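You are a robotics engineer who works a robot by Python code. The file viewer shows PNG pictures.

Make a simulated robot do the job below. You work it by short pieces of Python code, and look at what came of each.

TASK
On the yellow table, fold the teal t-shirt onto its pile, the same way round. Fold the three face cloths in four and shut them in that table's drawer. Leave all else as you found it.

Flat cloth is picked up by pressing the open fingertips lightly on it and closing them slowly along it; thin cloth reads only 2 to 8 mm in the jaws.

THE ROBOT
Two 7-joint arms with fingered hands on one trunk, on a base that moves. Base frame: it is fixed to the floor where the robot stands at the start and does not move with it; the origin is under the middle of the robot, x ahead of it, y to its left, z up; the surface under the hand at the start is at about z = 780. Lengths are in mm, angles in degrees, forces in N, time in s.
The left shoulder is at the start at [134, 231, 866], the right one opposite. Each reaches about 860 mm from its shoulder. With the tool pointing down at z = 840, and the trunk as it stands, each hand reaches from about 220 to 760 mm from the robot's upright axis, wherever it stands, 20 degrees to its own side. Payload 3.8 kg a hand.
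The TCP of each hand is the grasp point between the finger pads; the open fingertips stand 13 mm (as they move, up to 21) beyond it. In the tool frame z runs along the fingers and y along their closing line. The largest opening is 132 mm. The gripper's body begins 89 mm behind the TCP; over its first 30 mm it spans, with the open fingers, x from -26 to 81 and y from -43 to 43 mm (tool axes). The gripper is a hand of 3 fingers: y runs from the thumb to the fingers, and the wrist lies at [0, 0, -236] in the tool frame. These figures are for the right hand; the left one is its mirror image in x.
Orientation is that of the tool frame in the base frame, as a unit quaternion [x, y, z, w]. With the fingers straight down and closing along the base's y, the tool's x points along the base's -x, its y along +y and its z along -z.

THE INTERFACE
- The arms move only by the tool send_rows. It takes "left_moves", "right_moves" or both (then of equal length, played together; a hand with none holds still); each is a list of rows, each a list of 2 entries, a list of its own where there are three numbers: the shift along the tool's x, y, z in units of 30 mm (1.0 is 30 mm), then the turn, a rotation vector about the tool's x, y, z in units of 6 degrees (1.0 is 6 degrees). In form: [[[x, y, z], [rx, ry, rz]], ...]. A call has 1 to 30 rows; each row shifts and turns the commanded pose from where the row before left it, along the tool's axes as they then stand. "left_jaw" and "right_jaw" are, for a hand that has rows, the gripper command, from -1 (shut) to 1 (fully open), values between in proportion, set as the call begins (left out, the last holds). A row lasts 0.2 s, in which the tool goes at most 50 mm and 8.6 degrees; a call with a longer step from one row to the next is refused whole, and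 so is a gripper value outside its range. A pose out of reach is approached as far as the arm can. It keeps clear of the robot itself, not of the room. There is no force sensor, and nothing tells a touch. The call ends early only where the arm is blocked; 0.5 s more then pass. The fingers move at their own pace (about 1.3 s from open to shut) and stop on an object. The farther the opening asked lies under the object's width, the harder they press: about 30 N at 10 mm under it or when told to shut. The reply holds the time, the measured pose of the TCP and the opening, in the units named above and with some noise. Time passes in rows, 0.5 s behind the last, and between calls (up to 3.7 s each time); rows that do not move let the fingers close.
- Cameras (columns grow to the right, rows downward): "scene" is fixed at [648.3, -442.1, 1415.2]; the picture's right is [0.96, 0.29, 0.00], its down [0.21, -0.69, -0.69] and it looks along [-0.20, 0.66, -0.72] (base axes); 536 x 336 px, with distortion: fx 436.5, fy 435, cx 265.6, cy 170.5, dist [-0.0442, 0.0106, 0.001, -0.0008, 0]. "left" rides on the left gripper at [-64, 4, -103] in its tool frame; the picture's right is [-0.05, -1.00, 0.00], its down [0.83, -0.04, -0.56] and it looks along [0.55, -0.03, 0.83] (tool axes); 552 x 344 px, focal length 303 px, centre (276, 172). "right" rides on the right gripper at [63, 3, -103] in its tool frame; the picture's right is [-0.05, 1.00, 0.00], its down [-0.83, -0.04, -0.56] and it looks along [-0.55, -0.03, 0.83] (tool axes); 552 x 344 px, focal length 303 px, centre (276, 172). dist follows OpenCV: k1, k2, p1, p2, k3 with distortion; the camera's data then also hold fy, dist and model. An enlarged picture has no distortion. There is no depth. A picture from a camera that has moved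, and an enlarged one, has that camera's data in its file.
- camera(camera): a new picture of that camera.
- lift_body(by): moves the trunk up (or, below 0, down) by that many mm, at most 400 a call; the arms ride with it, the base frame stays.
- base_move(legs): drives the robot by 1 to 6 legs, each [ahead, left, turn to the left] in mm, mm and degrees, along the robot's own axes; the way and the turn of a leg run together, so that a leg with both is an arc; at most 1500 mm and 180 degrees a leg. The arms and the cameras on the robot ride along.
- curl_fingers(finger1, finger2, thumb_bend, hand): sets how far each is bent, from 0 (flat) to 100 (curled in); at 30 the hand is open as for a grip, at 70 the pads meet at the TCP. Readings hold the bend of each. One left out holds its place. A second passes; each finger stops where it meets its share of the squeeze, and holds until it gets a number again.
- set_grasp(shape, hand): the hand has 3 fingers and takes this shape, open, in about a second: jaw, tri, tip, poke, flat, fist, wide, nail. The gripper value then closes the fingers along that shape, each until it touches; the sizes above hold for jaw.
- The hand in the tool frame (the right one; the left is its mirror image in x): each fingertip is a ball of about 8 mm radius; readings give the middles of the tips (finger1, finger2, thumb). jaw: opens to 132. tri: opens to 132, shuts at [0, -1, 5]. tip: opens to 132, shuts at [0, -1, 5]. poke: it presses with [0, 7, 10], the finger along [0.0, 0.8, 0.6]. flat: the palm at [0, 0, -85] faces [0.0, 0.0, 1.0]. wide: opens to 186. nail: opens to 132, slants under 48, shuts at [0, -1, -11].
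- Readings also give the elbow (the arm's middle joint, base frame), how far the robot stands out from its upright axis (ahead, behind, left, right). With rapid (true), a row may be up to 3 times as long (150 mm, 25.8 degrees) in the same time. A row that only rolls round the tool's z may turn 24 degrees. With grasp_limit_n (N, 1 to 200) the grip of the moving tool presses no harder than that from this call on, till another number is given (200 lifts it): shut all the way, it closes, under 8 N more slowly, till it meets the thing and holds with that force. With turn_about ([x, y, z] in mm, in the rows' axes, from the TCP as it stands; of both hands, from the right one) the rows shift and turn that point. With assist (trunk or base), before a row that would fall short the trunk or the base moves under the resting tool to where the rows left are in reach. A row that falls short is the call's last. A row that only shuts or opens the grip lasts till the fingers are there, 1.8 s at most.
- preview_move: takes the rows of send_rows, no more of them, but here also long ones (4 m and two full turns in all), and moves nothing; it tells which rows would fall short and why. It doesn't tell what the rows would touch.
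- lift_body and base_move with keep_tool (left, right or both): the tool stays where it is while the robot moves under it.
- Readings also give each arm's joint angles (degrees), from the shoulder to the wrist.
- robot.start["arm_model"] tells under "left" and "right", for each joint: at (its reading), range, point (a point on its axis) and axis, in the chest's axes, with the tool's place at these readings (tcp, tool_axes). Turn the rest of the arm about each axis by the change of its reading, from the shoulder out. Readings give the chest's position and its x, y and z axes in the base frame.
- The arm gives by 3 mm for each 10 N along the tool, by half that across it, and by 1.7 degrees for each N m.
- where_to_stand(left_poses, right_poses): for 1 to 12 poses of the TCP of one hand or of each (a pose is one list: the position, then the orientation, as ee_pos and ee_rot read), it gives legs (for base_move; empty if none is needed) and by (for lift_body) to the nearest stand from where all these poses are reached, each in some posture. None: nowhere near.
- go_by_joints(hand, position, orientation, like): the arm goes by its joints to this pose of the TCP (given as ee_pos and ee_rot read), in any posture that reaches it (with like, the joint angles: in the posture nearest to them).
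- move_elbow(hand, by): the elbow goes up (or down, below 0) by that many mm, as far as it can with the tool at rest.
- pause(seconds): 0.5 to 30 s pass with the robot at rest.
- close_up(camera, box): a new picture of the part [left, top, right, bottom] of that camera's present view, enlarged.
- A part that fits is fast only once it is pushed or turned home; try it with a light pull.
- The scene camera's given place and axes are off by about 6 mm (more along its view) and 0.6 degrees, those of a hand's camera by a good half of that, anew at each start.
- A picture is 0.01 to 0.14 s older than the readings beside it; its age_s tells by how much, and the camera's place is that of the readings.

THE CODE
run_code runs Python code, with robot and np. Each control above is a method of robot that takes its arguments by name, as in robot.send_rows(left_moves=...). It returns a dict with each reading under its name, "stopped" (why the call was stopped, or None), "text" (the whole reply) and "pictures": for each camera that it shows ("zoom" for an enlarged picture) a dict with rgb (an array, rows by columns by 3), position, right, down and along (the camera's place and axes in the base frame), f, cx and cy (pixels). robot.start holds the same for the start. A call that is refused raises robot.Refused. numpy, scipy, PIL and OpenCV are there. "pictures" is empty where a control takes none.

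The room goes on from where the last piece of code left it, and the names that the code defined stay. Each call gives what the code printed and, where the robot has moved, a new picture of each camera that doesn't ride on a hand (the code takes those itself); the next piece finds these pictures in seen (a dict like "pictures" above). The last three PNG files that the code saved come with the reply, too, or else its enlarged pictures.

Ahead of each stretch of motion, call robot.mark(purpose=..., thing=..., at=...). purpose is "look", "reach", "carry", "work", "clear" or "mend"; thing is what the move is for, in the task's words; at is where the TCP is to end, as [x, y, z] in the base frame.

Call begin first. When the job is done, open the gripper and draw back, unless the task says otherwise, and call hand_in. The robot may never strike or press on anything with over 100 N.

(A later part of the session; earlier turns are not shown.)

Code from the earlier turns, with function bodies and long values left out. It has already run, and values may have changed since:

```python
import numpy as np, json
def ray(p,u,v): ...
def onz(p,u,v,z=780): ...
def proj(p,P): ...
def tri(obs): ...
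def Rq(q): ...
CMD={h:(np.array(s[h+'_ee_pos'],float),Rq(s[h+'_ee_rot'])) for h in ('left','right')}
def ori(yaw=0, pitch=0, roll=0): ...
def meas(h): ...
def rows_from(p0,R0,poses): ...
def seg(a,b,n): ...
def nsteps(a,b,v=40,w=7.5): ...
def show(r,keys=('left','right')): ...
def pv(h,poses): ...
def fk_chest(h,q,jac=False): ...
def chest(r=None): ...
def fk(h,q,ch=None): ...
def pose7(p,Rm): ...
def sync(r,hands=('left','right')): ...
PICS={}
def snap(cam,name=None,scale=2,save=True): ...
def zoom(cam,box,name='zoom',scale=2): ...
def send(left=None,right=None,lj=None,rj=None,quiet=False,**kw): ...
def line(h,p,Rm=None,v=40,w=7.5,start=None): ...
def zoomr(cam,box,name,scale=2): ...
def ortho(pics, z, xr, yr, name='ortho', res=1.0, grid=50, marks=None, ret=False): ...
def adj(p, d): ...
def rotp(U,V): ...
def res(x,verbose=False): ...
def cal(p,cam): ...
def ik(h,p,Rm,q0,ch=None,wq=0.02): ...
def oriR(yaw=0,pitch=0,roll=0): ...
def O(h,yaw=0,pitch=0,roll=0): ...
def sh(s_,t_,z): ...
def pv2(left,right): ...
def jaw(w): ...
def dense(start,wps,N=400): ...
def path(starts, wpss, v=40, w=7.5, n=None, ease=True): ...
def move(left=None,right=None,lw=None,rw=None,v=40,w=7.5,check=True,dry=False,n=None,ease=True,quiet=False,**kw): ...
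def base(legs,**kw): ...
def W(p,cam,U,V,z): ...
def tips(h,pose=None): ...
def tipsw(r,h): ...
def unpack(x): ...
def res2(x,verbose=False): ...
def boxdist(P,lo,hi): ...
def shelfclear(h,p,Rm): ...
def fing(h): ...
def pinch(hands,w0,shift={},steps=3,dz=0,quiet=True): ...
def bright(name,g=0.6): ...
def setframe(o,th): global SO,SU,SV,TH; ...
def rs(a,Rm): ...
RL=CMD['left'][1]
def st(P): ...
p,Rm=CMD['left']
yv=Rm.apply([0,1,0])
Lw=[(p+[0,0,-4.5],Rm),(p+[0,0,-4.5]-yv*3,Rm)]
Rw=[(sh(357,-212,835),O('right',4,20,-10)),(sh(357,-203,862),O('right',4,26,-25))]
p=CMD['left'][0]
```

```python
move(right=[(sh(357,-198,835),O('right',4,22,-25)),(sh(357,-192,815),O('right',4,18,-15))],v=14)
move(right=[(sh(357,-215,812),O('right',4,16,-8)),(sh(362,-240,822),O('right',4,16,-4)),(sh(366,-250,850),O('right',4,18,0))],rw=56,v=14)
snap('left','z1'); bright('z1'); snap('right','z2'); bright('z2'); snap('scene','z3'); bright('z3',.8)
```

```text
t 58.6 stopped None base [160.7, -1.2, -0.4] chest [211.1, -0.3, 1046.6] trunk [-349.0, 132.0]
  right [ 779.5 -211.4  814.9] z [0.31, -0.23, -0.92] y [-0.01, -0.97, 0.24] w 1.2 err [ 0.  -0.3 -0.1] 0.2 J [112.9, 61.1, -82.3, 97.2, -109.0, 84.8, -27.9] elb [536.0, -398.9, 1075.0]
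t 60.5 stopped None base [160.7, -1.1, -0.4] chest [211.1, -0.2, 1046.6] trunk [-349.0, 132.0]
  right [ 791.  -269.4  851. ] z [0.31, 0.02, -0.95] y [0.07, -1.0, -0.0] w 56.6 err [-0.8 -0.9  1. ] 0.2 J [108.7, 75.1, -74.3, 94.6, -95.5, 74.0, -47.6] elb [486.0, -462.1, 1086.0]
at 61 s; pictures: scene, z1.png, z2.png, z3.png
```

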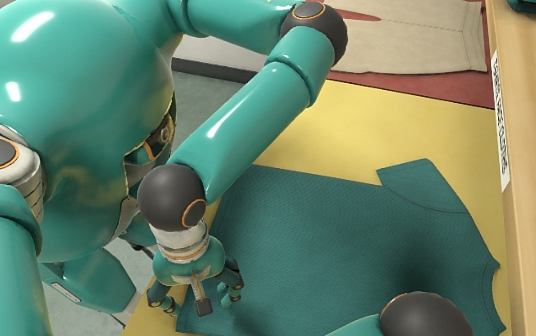

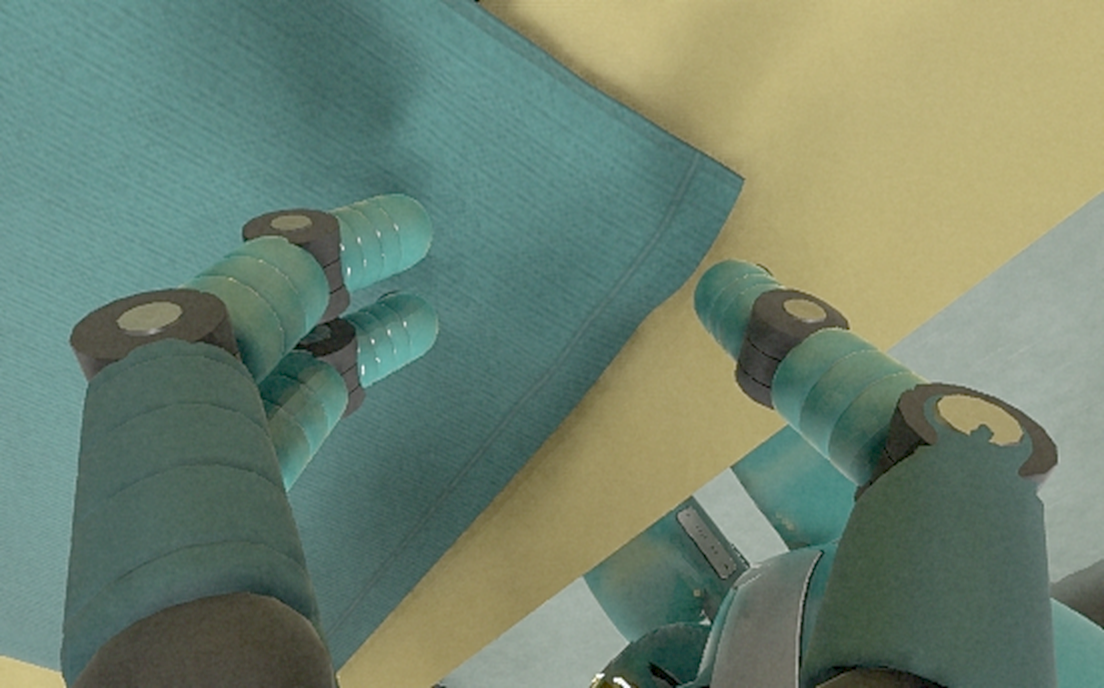

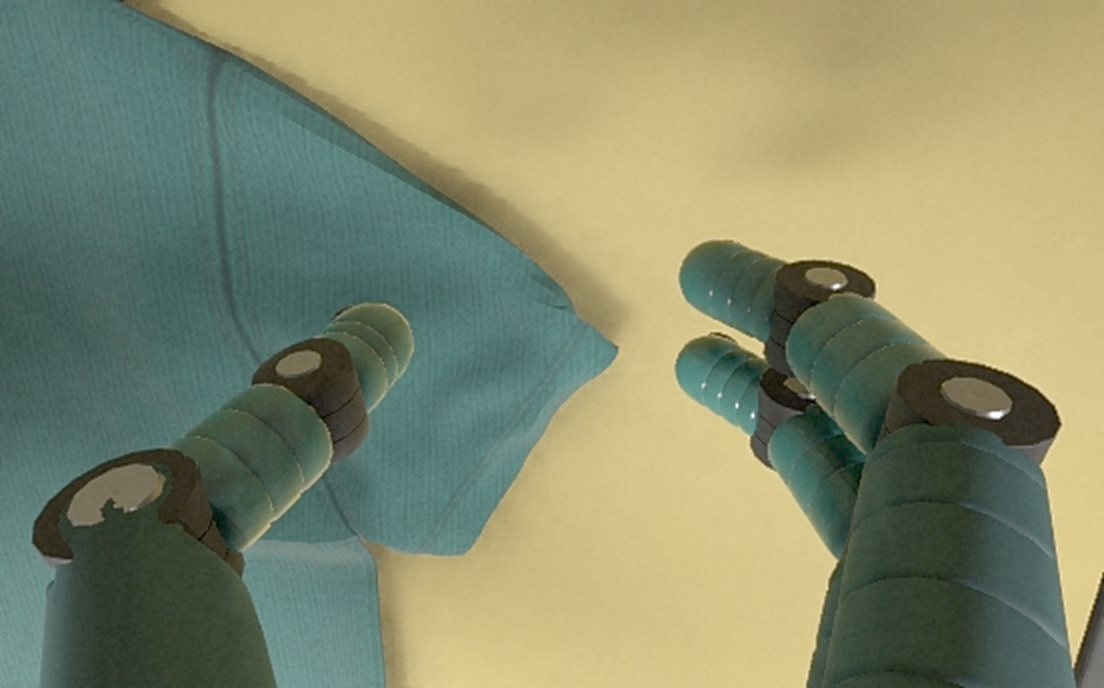

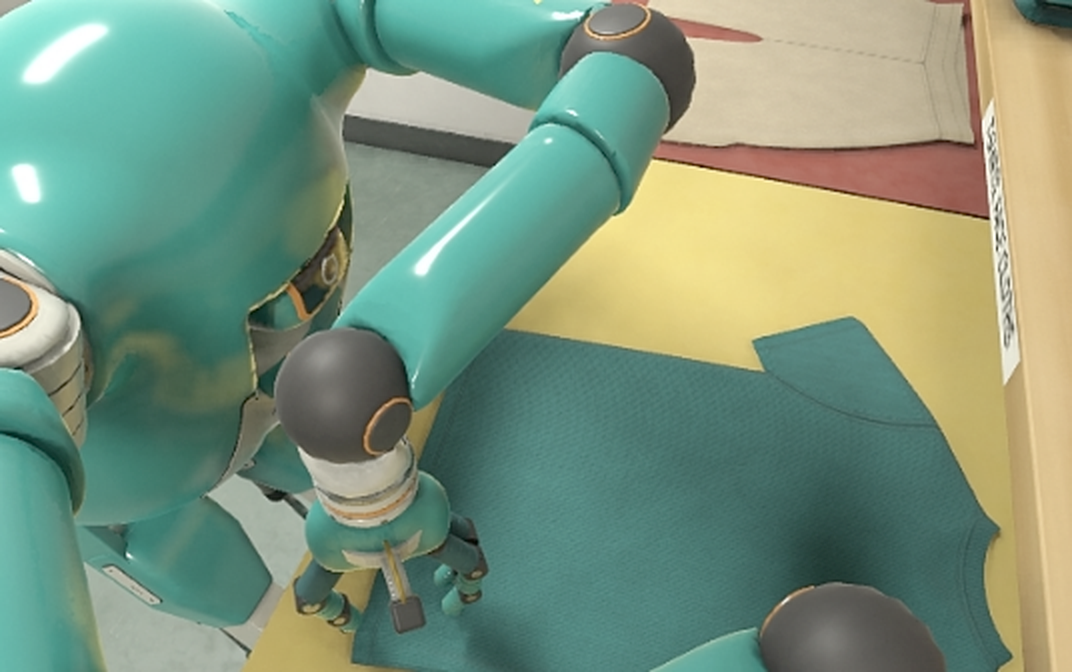

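```python
for n,c,pts in (('z2','right',[(618,347),(570,300),(468,553),(360,540),(225,50),(385,687)]),('z1','left',[(744,179),(480,0),(335,680),(0,657)]),('z3','scene',[(999,532),(1012,659),(765,372),(752,341),(853,317),(510,329),(352,662)])):
    for U,V in pts: print(n,(U,V),W(PICS[n],c,U,V,785),st(W(PICS[n],c,U,V,785)),W(PICS[n],c,U,V,795))
```

```text
z2 (618, 347) [ 770.8 -292.3  785. ] [ 343.7 -272.6] [ 773.6 -291.2  795. ]
z2 (570, 300) [ 786.  -276.3  785. ] [ 359.8 -257.4] [ 788. -276.  795.]
z2 (468, 553) [ 692.5 -242.4  785. ] [ 268.3 -218.2] [ 699.4 -243.9  795. ]
z2 (360, 540) [ 696.8 -203.7  785. ] [ 274.9 -179.8] [ 703.5 -207.3  795. ]
z2 (225, 50) [ 856.7 -174.9  785. ] [ 436.2 -160.2] [ 855.  -179.9  795. ]
z2 (385, 687) [ 632.  -209.3  785. ] [ 209.9 -181.7] [ 642.1 -212.6  795. ]
z1 (744, 179) [ 432.4 -228.8  785. ] [   9.5 -189.7] [ 437.  -229.6  795. ]
z1 (480, 0) [ 505.6 -220.6  785. ] [  83.1 -185.7] [ 505.2 -222.   795. ]
z1 (335, 680) [401.5  55.4 785. ] [-5.  95.9] [408.2  35.4 795. ]
z1 (0, 657) [531.5 134.8 785. ] [129.4 167.7] [529.4 109.4 795. ]
z3 (999, 532) [902.5  28.2 785. ] [493.6  39.8] [898.4  20.7 795. ]
z3 (1012, 659) [906.3 -84.7 785. ] [490.9 -73.1] [902.1 -90.4 795. ]
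z3 (765, 372) [692.9 150.6 785. ] [291.4 174.1] [692.1 141.1 795. ]
z3 (752, 341) [675.6 188.5 785. ] [276.3 212.9] [675.  178.4 795. ]
z3 (853, 317) [771.2 253.2 785. ] [375.5 272.1] [769.2 242.2 795. ]
z3 (510, 329) [439.3 133.9 785. ] [ 37.3 172.1] [442.5 124.8 795. ]
z3 (352, 662) [ 434.2 -229.   785. ] [  11.3 -189.9] [ 437.5 -232.4  795. ]
at 61 s; pictures: none, as the robot has not moved
```

```python
setframe([411.5,-49.5],3.0)
robot.mark(purpose='reach',thing="the t-shirt's right hem corner and sleeve tip",at=[454,-205,794])
move(left=[([454,-205,812],O('left',-44,0)),([454,-205,794],O('left',-42,0))],right=[([771,-262,818],O('right',-3,11,-2)),([770,-259,793.3],O('right',-3,8,-2))],lw=30,rw=30,v=18)
snap('left','z1'); bright('z1'); snap('right','z2'); bright('z2')
```

```text
t 62.0 stopped None base [160.7, -1.2, -0.4] chest [210.2, -0.2, 1050.3] trunk [-349.0, 132.0]
  left [ 453.9 -205.4  794.8] z [-0.0, 0.0, -1.0] y [0.67, 0.74, -0.0] w 28.9 err [-0.1 -0.4  0.8] 0.2 J [130.8, 4.1, -85.6, 89.7, -83.0, 77.5, -19.9] elb [537.9, 75.1, 1092.1]
  right [ 769.1 -258.8  794.6] z [0.14, -0.05, -0.99] y [-0.06, -1.0, 0.04] w 29.6 err [-0.9  0.2  1.3] 0.2 J [106.7, 68.3, -78.5, 89.8, -94.0, 78.2, -40.2] elb [508.9, -438.1, 1068.9]
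at 62 s; pictures: scene, z1.png, z2.png
```

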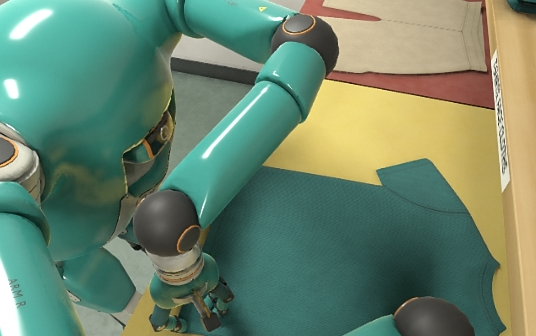

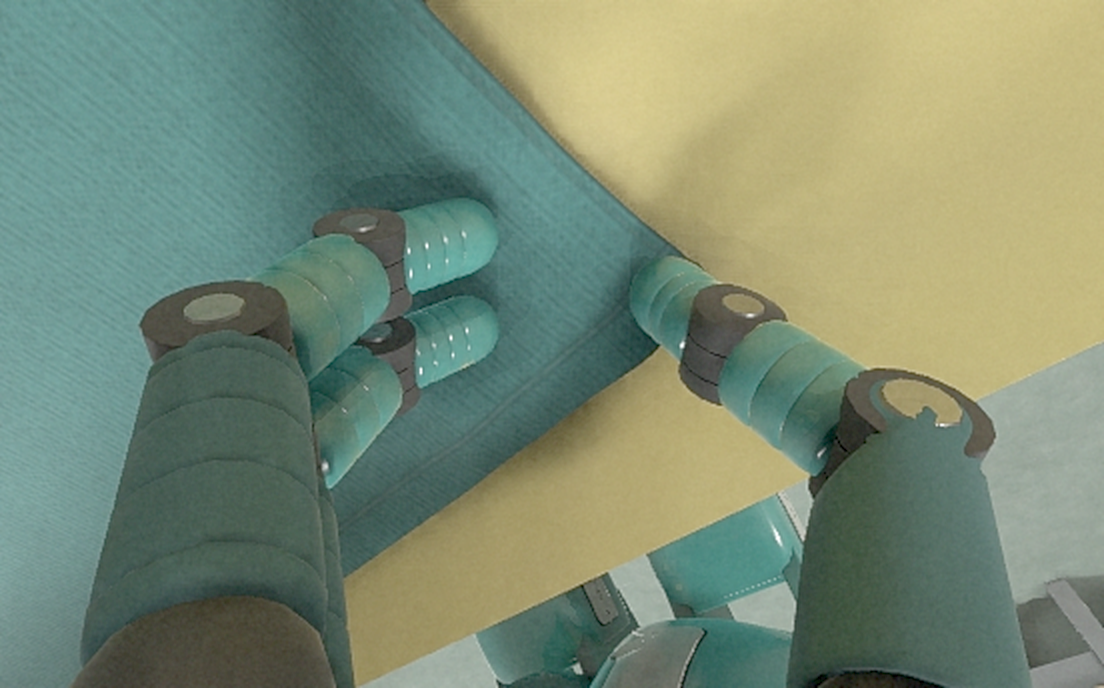

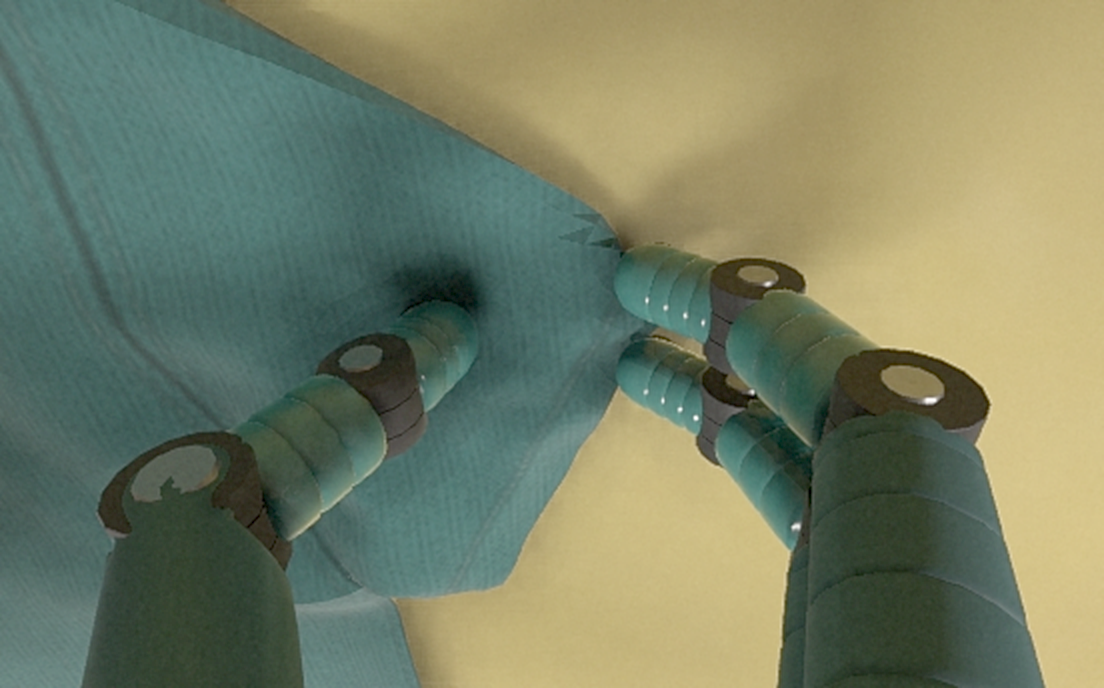

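```python
def close(hands,shift={},n=4):
    a={}
    for h in hands:
        p,Rm=CMD[h]; d=np.array(shift.get(h,[0,0,0]),float)
        a[h]=[(p+d*f,Rm) for f in ([.5,1]+[1]*(n-2))]; a[h[0]+'j']=-1
    r=send(**a)
    for h in hands: print(h,fing(h))
def ydir(h): return CMD[h][1].apply([0,1,0])*[1,1,0]
robot.mark(purpose='work',thing="the t-shirt's right side",at=[770,-252,793])
close(['left','right'],{'left':ydir('left')*6,'right':-ydir('right')*6})
snap('left','z1'); bright('z1'); snap('right','z2'); bright('z2')
```

```text
t 63.3 stopped None base [160.7, -1.2, -0.4] chest [210.1, -0.2, 1050.0] trunk [-349.0, 132.0]
  left [ 458.2 -200.2  794.7] z [-0.0, 0.0, -1.0] y [0.67, 0.74, -0.0] w 2.3 err [0.2 0.3 0.7] 0.2 J [130.6, 5.1, -85.7, 90.5, -83.0, 77.5, -20.1] elb [541.2, 80.1, 1091.7]
  right [ 769.9 -253.   795. ] z [0.14, -0.04, -0.99] y [-0.05, -1.0, 0.04] w 0.0 err [-0.4  0.   1.7] 0.2 J [106.9, 67.7, -78.4, 89.8, -94.2, 78.4, -39.7] elb [511.0, -434.8, 1068.0]
left ([[-11.8, 9.5, 5.4], [12.5, 9.3, 5.1], [0.4, -8.9, 3.6]], [69.0, 69.0, 70.0])
right ([[12.3, 6.9, 6.9], [-12.5, 8.3, 4.8], [0.3, -9.7, 4.3]], [70.0, 70.0, 70.0])
at 64 s; pictures: scene, z1.png, z2.png
```

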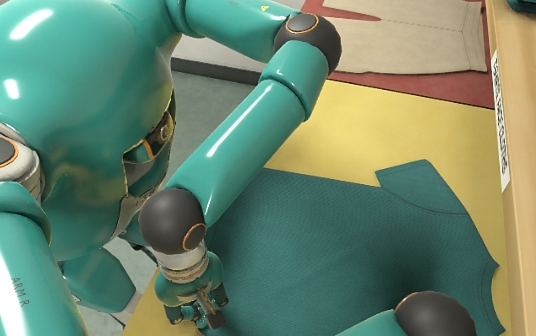

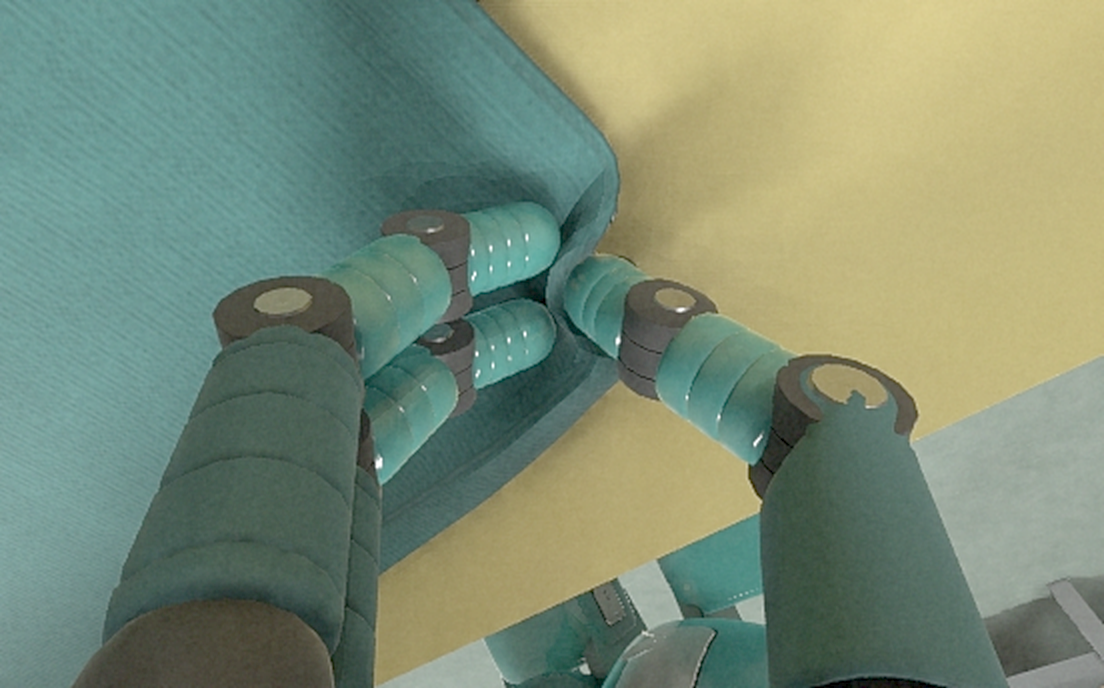

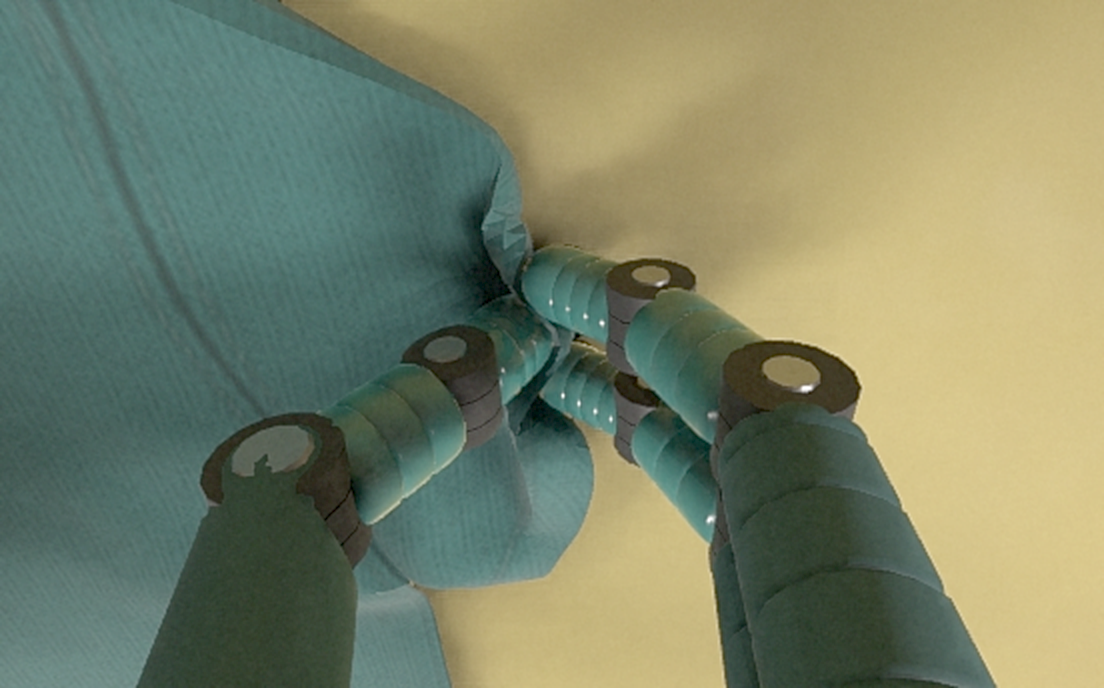

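```python
Sx=snap('scene','Sx',save=False)
setframe([410,-53],3.0)
print(st(CMD['left'][0]),st(CMD['right'][0]))
RL=CMD['left'][1]
Lw=[(sh(40,-140,818),rs(-8,RL)),(sh(39,-100,846),rs(-20,RL)),(sh(38,-70,832),rs(-32,RL)),(sh(38,-56,816),rs(-38,RL))]
Rw=[(sh(356,-195,860),O('right',0,24,-5)),(sh(364,-97,908),O('right',3,32,-12)),(sh(366,-10,872),O('right',4,28,-22)),(sh(366,30,822),O('right',4,24,-28))]
P=path([CMD['left'],CMD['right']],[Lw,Rw],v=25); print([round(shelfclear('right',*q_)) for q_ in P[1]])
robot.mark(purpose='work',thing="the t-shirt's right side",at=Rw[-1][0].tolist())
move(Lw,Rw,v=25); print(fing('left'),fing('right'))
snap('left','z1'); bright('z1'); snap('right','z2'); bright('z2')
def shirtview(name='o1'):
    Sx=snap('scene','Sx',save=False); ortho([cal(Sx,'scene')],790,(340,980),(-260,340),name,res=0.8,marks=[sh(s_,t_,0) for s_ in (0,100,200,300,400,500) for t_ in (-97,0,97)]); bright(name,.7)
shirtview()
```

```text
[  40.2 -149.9] [ 349.4 -218.6]
[28, 29, 42, 54, 52, 42, 34, 31, 36, 46, 59, 66, 67, 74, 79]
t 69.2 stopped None base [160.7, -1.2, -0.4] chest [210.2, -0.1, 1051.2] trunk [-349.0, 132.0]
  left [ 450.7 -107.2  816.1] z [0.03, -0.62, -0.78] y [0.68, 0.59, -0.44] w 0.0 err [-0.2 -0.3  0.1] 0.3 J [111.0, 42.2, -84.3, 138.7, -125.8, 53.4, -0.4] elb [573.1, 306.0, 1040.1]
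  right [772.4  -3.1 822.7] z [0.4, -0.44, -0.81] y [-0.13, -0.89, 0.43] w 0.0 err [-1.5  0.8  0.7] 0.3 J [121.3, 20.5, -87.2, 70.2, -114.1, 99.8, -12.8] elb [575.2, -174.1, 1065.2]
([[-11.6, -3.8, 1.9], [12.5, -3.9, 2.1], [0.2, 4.5, 0.1]], [75.0, 75.0, 85.0]) ([[11.6, 3.9, 6.4], [-12.2, 4.9, 5.8], [0.1, -7.1, 4.8]], [71.0, 71.0, 70.0])
at 71 s; pictures: scene, z1.png, z2.png, o1.png
```

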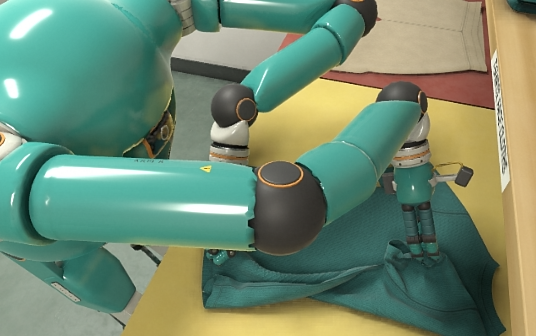

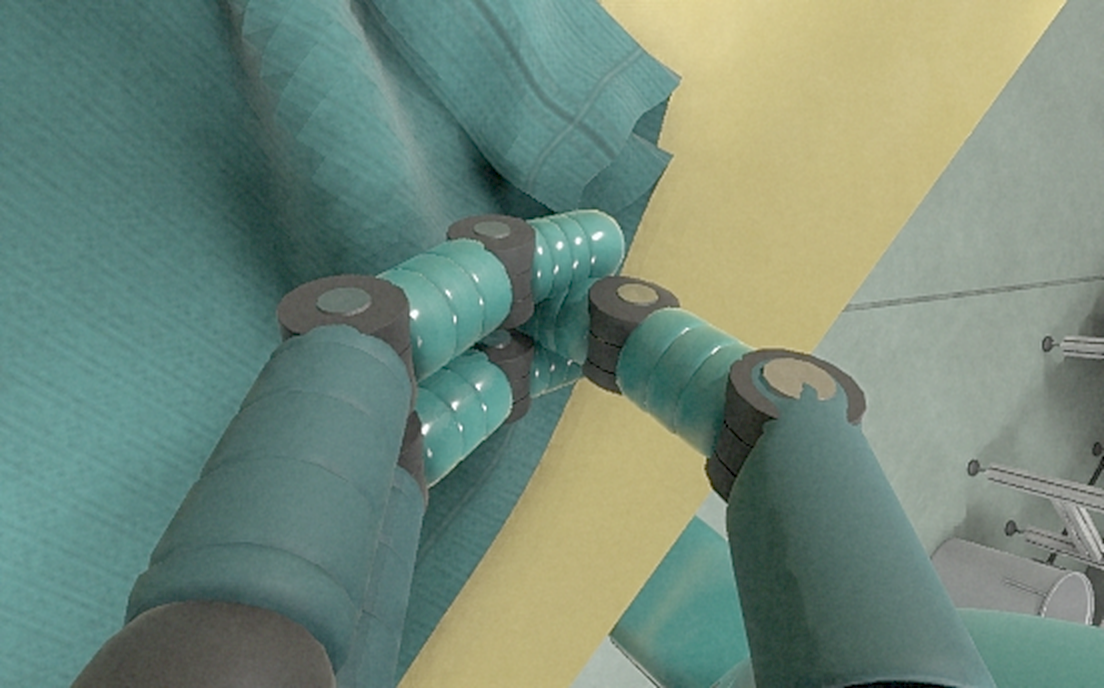

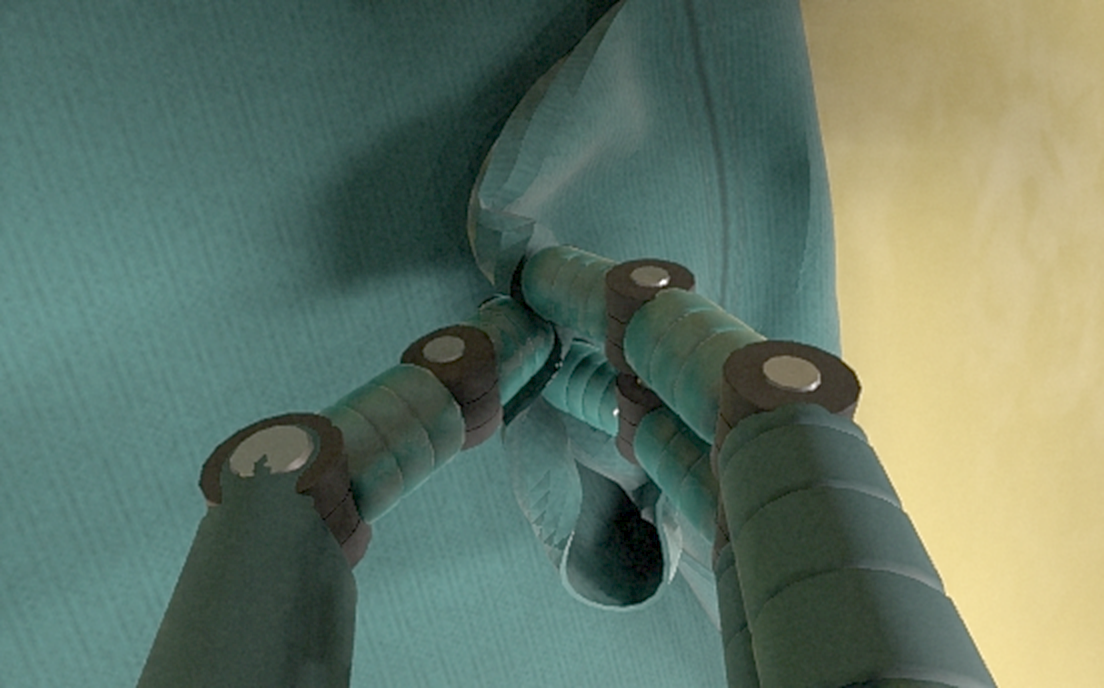

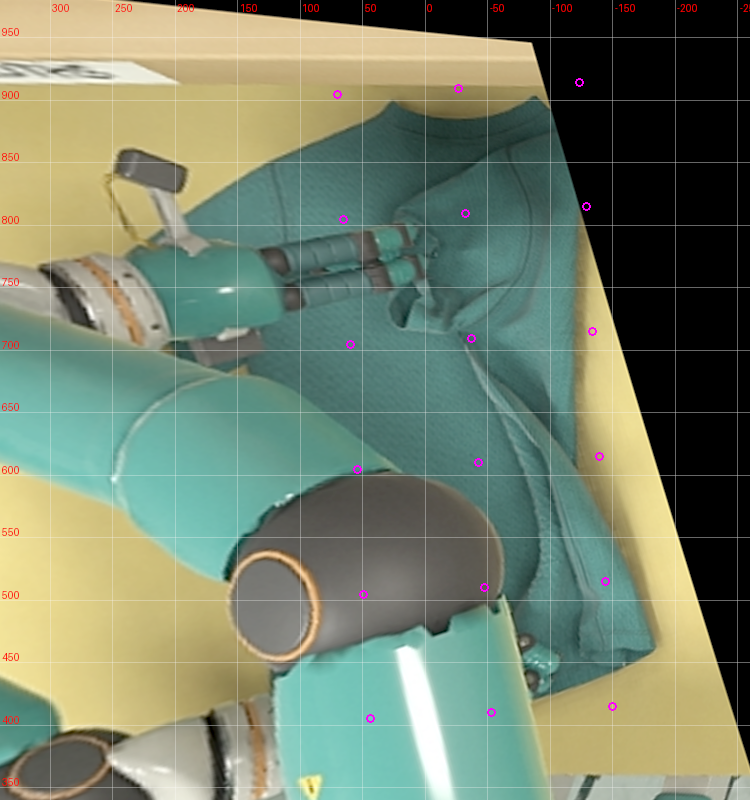

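```python
Zs=zoom('scene',[190,235,370,336],'z1'); bright('z1',.7)
Zl=zoom('left',[100,0,400,190],'z2'); bright('z2',.7)
Zt=zoom('scene',[330,215,520,336],'z3'); bright('z3',.7)
```

```text
at 75 s; pictures: z1.png, z2.png, z3.png
```

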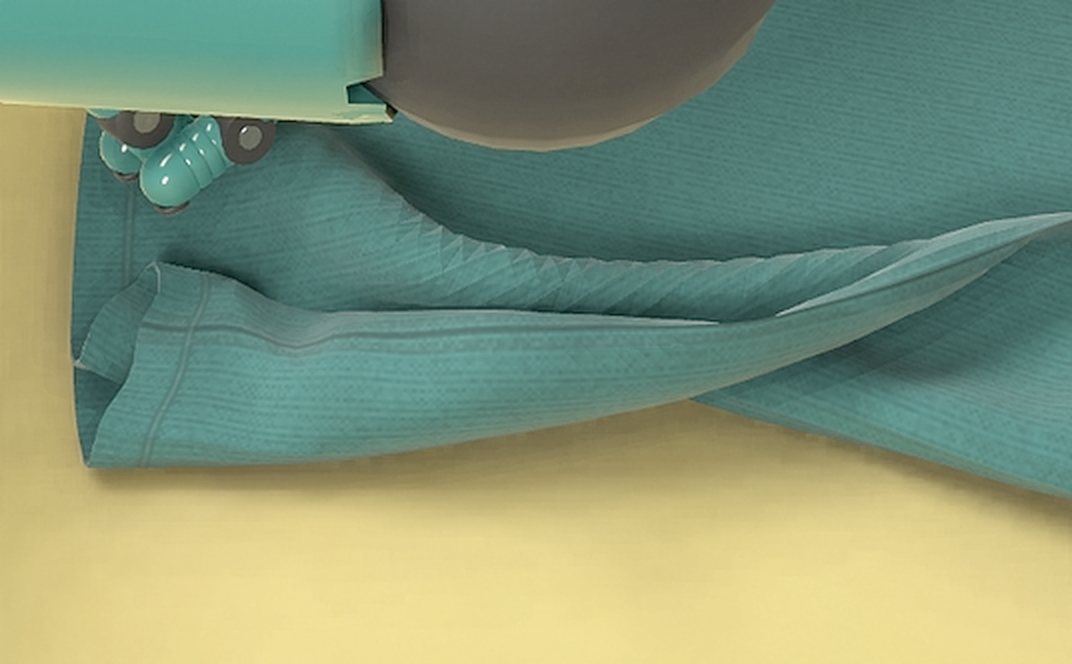

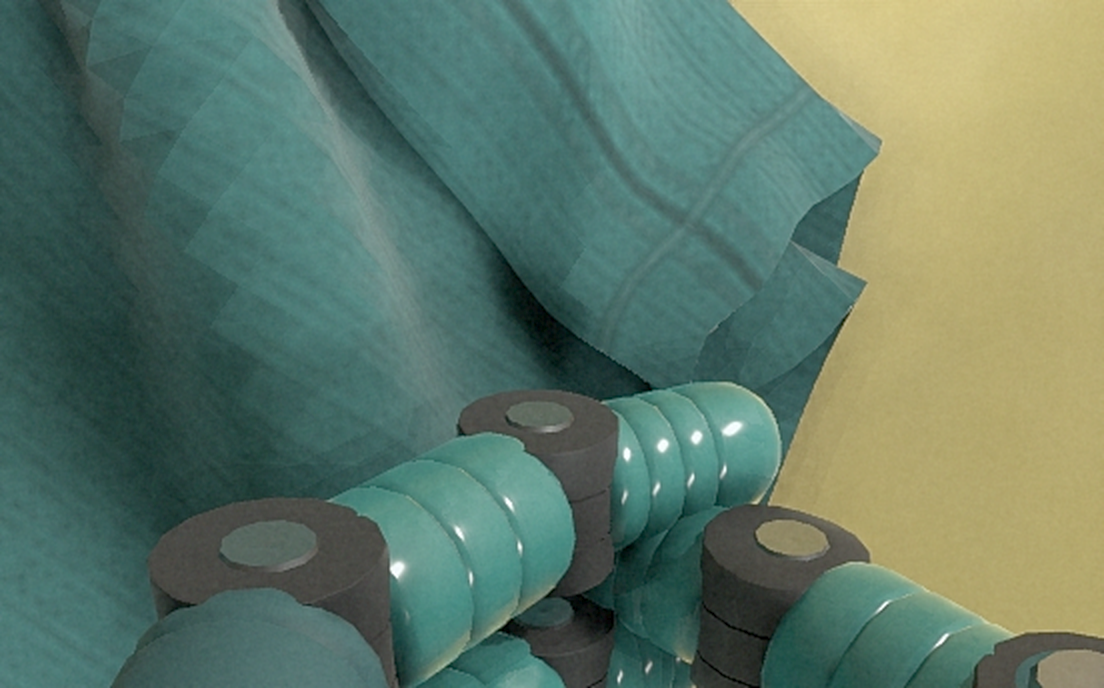

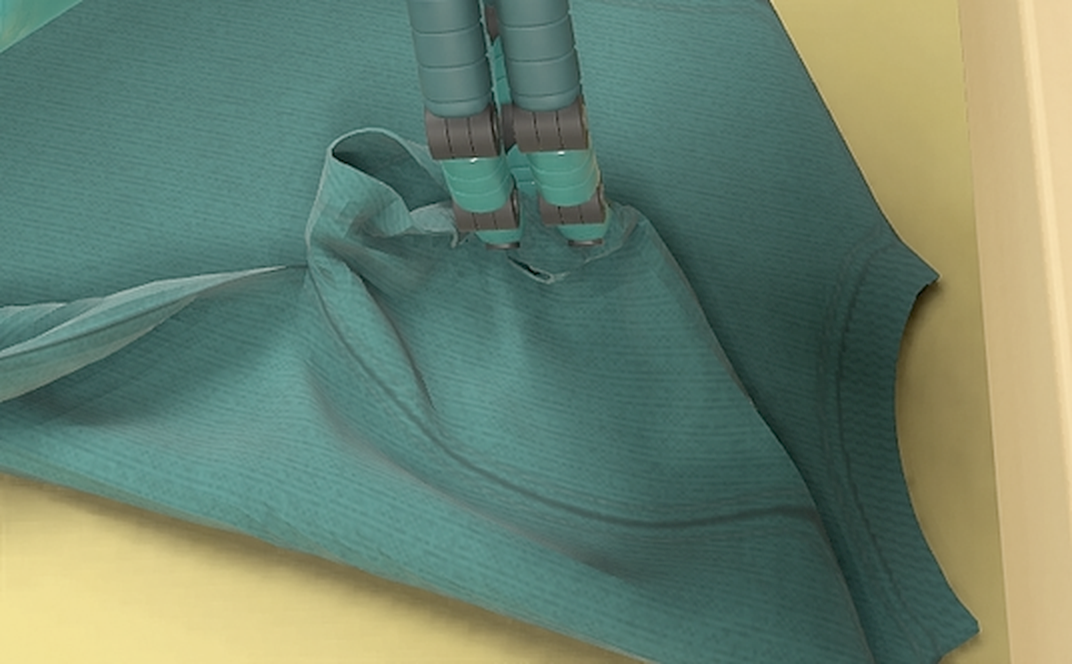

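```python
def T2(*obs): return tri([(cal(p,c),U/2,V/2) for p,c,U,V in obs])
for a,b in (((192,330),(690,222)),((142,326),(757,285)),((88,467),(880,145)),((75,362),(866,281))):
    X,e=T2((Zs,'scene',*a),(Zl,'left',*b)); print(X,st(X),np.round(e,1))
for U,V,z in ((160,262,800),(300,345,800),(520,335,805),(780,325,810),(1071,215,810),(690,400,790),(1071,495,790),(85,120,785)): print((U,V),W(Zs,'scene',U,V,z),st(W(Zs,'scene',U,V,z)))
for U,V,z in ((938,279,786),(978,628,786),(0,470,790),(640,662,790),(308,265,800)): print((U,V),W(Zt,'scene',U,V,z),st(W(Zt,'scene',U,V,z)))
for U,V in ((800,0),(838,330)): print(st(W(snap('right','tmp',save=False),'right',U,V,792)))
```

```text
[ 474.2 -144.9  798.2] [ 59.3 -95.1] [2.3 2.3]
[ 461.3 -147.4  798. ] [ 46.3 -97. ] [2. 2.]
[ 459.5 -184.2  788.7] [  42.6 -133.6] [2.7 2.7]
[ 448.9 -162.1  797.8] [  33.2 -111. ] [1.5 1.5]
(160, 262) [ 461.6 -129.6  800. ] [ 47.5 -79.2]
(300, 345) [ 505.7 -141.7  800. ] [ 90.9 -93.5]
(520, 335) [ 560.7 -124.6  805. ] [146.7 -79.4]
(780, 325) [ 625.  -104.8  810. ] [212. -63.]
(1071, 215) [692.6 -50.2 810. ] [282.3 -12. ]
(690, 400) [ 606.4 -121.7  790. ] [192.5 -78.9]
(1071, 495) [ 705.3 -118.8  790. ] [291.5 -81.1]
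(85, 120) [419.7 -85.5 785. ] [  8. -33.]
(938, 279) [902.2  27.5 786. ] [495.8  54.7]
(978, 628) [906.  -85.6 786. ] [493.6 -58.5]
(0, 470) [ 639.1 -120.7  790. ] [225.3 -79.6]
(640, 662) [ 816.2 -124.7  790. ] [401.9 -92.8]
(308, 265) [714.9 -33.4 800. ] [305.5   3.6]
[437.6 -91.1]
[331.7 -87.9]
at 77 s; pictures: none, as the robot has not moved
```

```python
robot.mark(purpose='mend',thing="the t-shirt's right hem corner",at=[476,-149,798])
move(left=[([462,-128,838],O('left',-20,0,-18)),([476,-149,828],O('left',0,0,0)),([476,-149,798],O('left',4,0,0))],lw=34,v=20)
snap('left','z1'); bright('z1'); Zs=zoom('scene',[170,235,350,336],'z2'); bright('z2',.7)
```

```text
PREVIEW 11 rows: left hand would fall short: row 8, 9 (row 8: the arm would meet the other arm; short by 7.0 mm and 6.0 degrees; the last pose is in reach with the trunk moved by 50.0 mm; with assist the robot looks for a place from which the rows are in reach)
Traceback (most recent call last):
  File "code43", line 3, in <module>
    move(left=[([462,-128,838],O('left',-20,0,-18)),([476,-149,828],O('left',0,0,0)),([476,-149,798],O('left',4,0,0))],lw=34,v=20)
    ~~~~^^^^^^^^^^^^^^^^^^^^^^^^^^^^^^^^^^^^^^^^^^^^^^^^^^^^^^^^^^^^^^^^^^^^^^^^^^^^^^^^^^^^^^^^^^^^^^^^^^^^^^^^^^^^^^^^^^^^^^^^^^
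  File "code18", line 33, in move
    raise RuntimeError('not moved')
RuntimeError: not moved
at 77 s; pictures: scene
```

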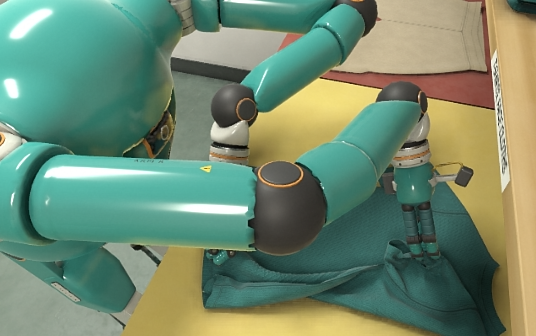

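```python
robot.mark(purpose='clear',thing="the t-shirt's right sleeve",at=sh(366,85,850).tolist())
p,Rm=CMD['right']
send(right=[(p,Rm),(sh(366,45,818),O('right',4,24,-24)),(sh(367,68,816),O('right',4,24,-19)),(sh(368,88,818),O('right',4,24,-14)),(sh(362,92,850),O('right',4,27,-10))],rj=jaw(26))
zoom('scene',[330,200,520,336],'z3'); bright('z3',.7)
robot.mark(purpose='mend',thing="the t-shirt's right hem corner",at=[476,-149,798])
Lw=[([453,-110,828],O('left',-34,0,-28)),([462,-128,838],O('left',-20,0,-16)),([476,-149,828],O('left',0,0,0))]
Rw=[([730,-40,890],O('right',4,27,0)),([690,-170,905],O('right',4,24,0)),([650,-290,905],O('right',4,20,0))]
move(Lw,Rw,lw=34,v=40)
snap('left','z1'); bright('z1'); shirtview()
```

```text
t 79.6 stopped None base [160.6, -1.2, -0.4] chest [210.1, -0.2, 1051.2] trunk [-349.0, 132.0]
  right [766.2  58.1 850.9] z [0.46, -0.14, -0.88] y [-0.01, -0.99, 0.15] w 25.7 err [-0.5  0.3  0.9] 0.1 J [121.6, 24.7, -79.9, 78.9, -114.2, 90.0, -10.5] elb [578.1, -196.1, 1076.2]
t 82.6 stopped None base [160.7, -1.1, -0.4] chest [210.1, -0.1, 1052.5] trunk [-349.0, 132.0]
  left [ 476.2 -149.   827.8] z [0.0, 0.0, -1.0] y [-0.0, 1.0, 0.0] w 33.5 err [ 0.2  0.  -0.2] 0.4 J [136.6, 15.9, -89.0, 101.0, -76.9, 73.0, 21.3] elb [552.2, 127.2, 1145.9]
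  right [ 649.2 -290.7  905.4] z [0.35, 0.02, -0.94] y [0.07, -1.0, 0.0] w 25.7 err [-0.8 -0.7  0.4] 0.4 J [103.5, 98.1, -63.5, 128.0, -91.8, 76.3, -36.1] elb [377.0, -526.9, 1127.0]
at 83 s; pictures: scene, z3.png, z1.png, o1.png
```

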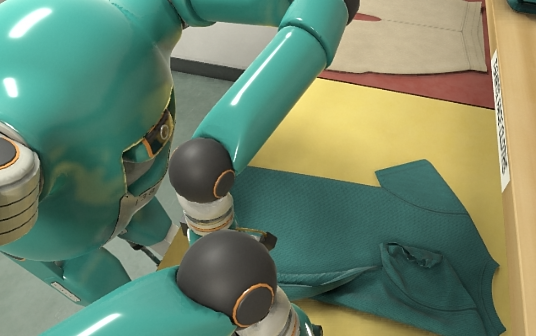

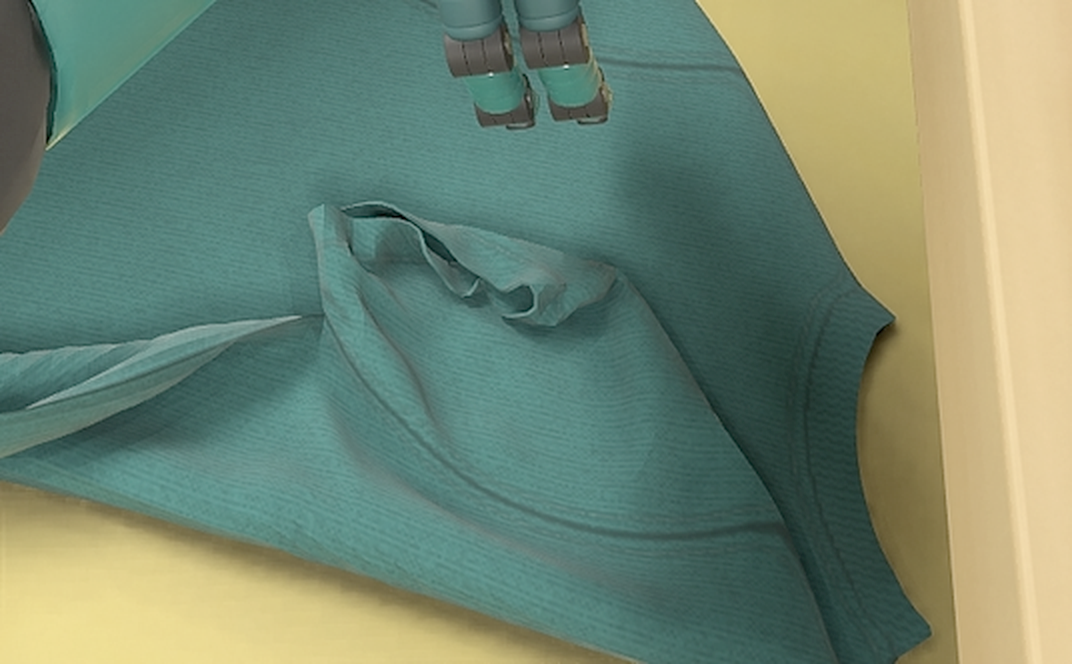

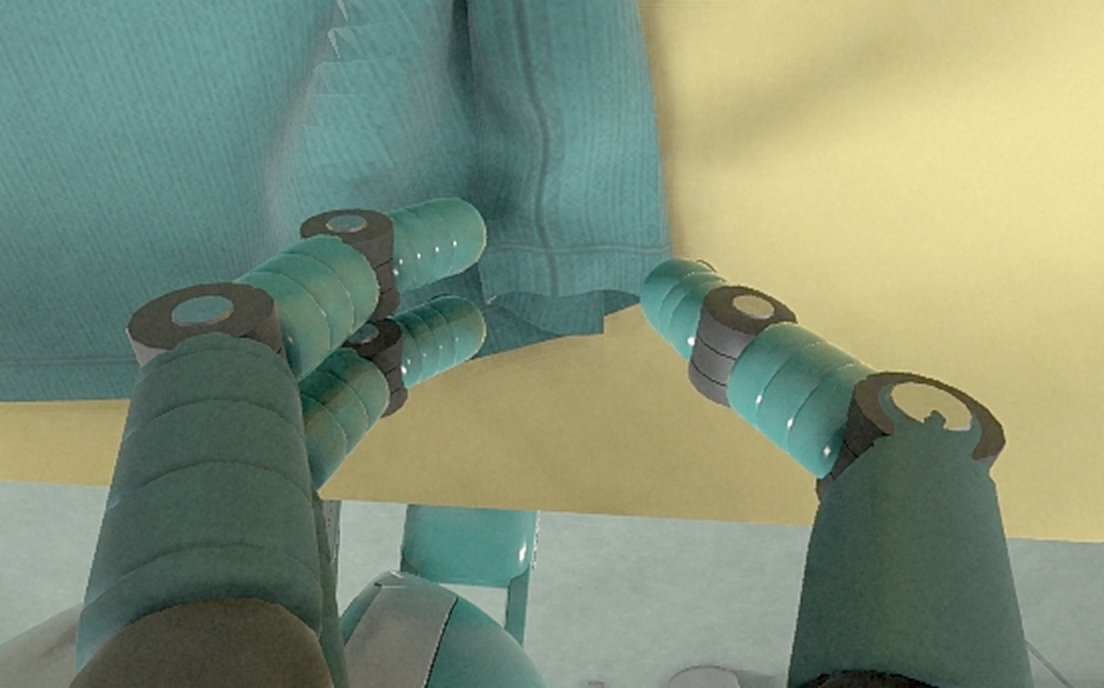

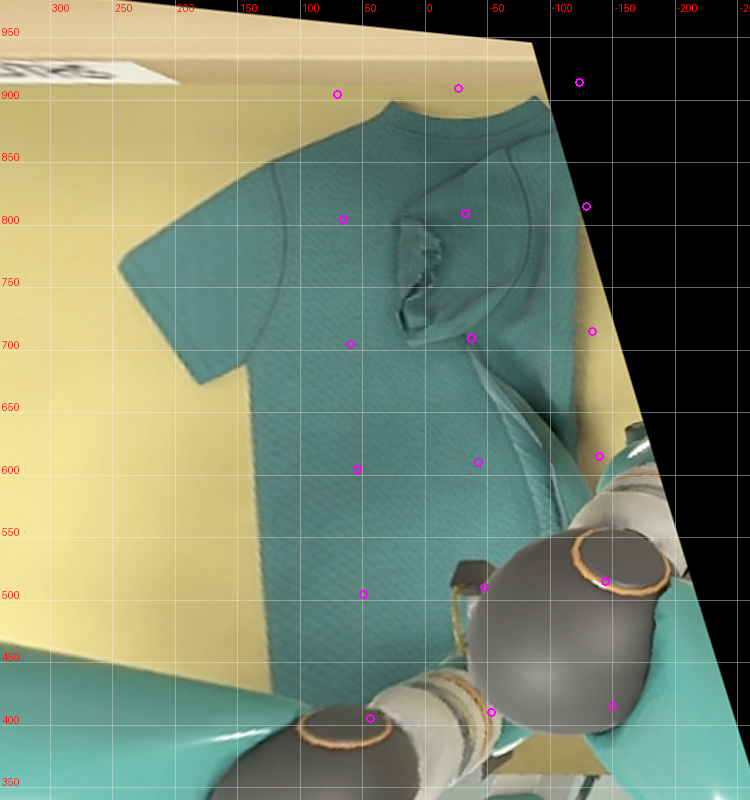

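```python
move(left=[([477,-149,798],O('left',2,0,0))],v=15)
snap('left','z1'); bright('z1')
close(['left'])
snap('left','z2'); bright('z2')
```

```text
t 83.6 stopped None base [160.7, -1.2, -0.4] chest [210.1, -0.2, 1052.5] trunk [-349.0, 132.0]
  left [ 477.  -148.8  798. ] z [-0.0, 0.0, -1.0] y [-0.03, 1.0, 0.0] w 33.5 err [0.  0.2 0. ] 0.4 J [134.0, 14.6, -91.6, 100.6, -79.8, 70.8, 23.5] elb [554.9, 124.1, 1128.2]
t 85.0 stopped None base [160.7, -1.2, -0.4] chest [210.0, -0.2, 1052.5] trunk [-349.0, 132.0]
  left [ 477.1 -148.9  798.4] z [-0.0, 0.0, -1.0] y [-0.03, 1.0, 0.0] w 1.2 err [0.1 0.1 0.4] 0.3 J [134.1, 14.6, -91.6, 100.6, -79.8, 70.7, 23.5] elb [554.9, 124.1, 1128.2]
left ([[-12.1, 10.1, 5.6], [12.0, 10.0, 5.3], [-0.6, -9.3, 5.3]], [69.0, 69.0, 70.0])
at 85 s; pictures: scene, z1.png, z2.png
```

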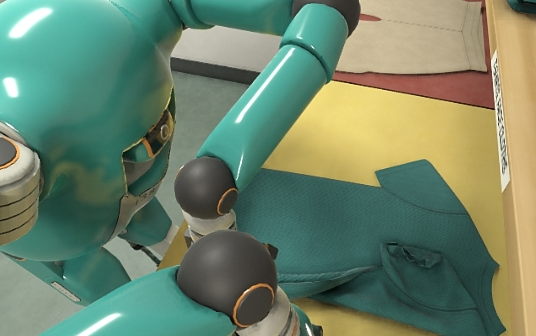

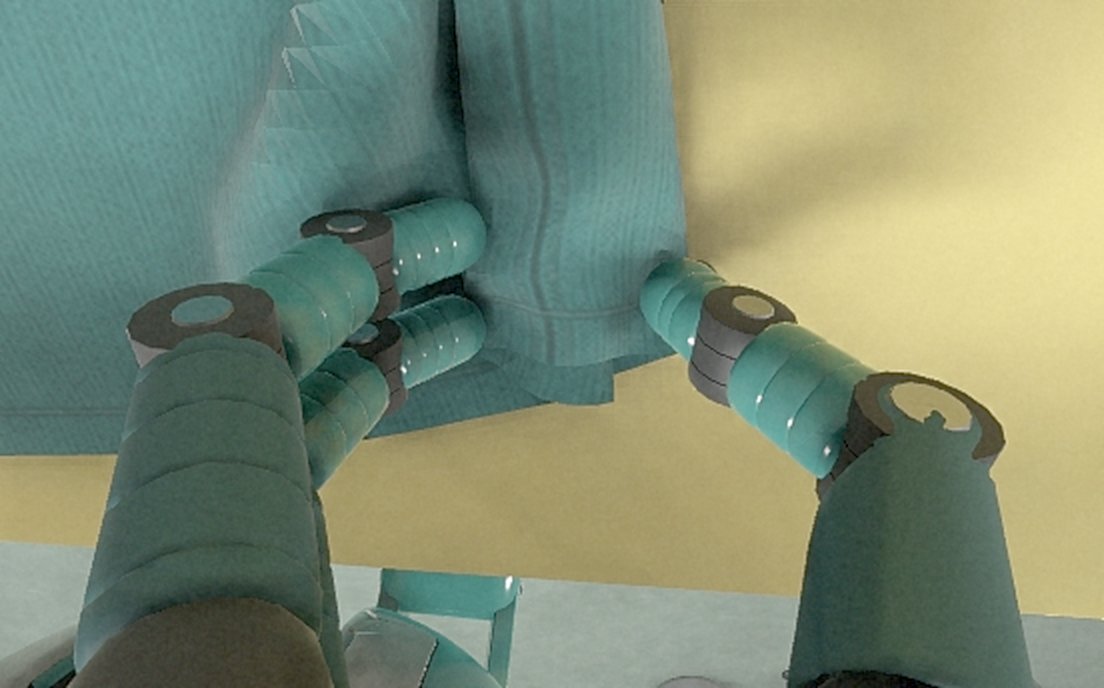

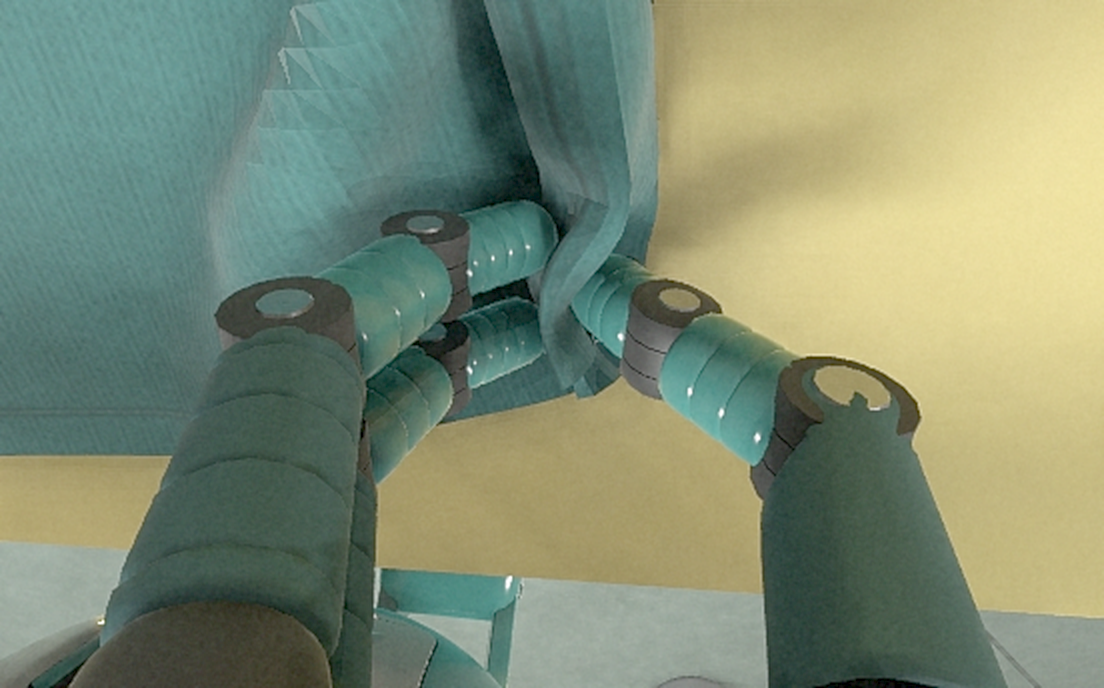

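```python
move(left=[(sh(45,-105,825),O('left',2,0,-3)),(sh(18,-112,850),O('left',3,0,-8))],v=18)
snap('left','z1'); bright('z1'); snap('right','z2'); bright('z2'); snap('scene','z3'); bright('z3',.8); print(fing('left'))
```

```text
t 87.6 stopped None base [160.7, -1.1, -0.4] chest [210.6, -0.1, 1048.9] trunk [-349.0, 132.0]
  left [ 433.9 -164.1  850.3] z [0.01, -0.14, -0.99] y [-0.05, 0.99, -0.14] w 0.0 err [ 0.1 -0.2  0.3] 0.3 J [140.1, 17.8, -85.9, 110.3, -79.9, 66.3, 33.8] elb [548.1, 133.1, 1163.9]
([[-11.4, 5.7, 6.0], [12.0, 6.3, 5.1], [-1.0, -8.3, 4.6]], [71.0, 71.0, 70.0])
at 88 s; pictures: scene, z1.png, z2.png, z3.png
```

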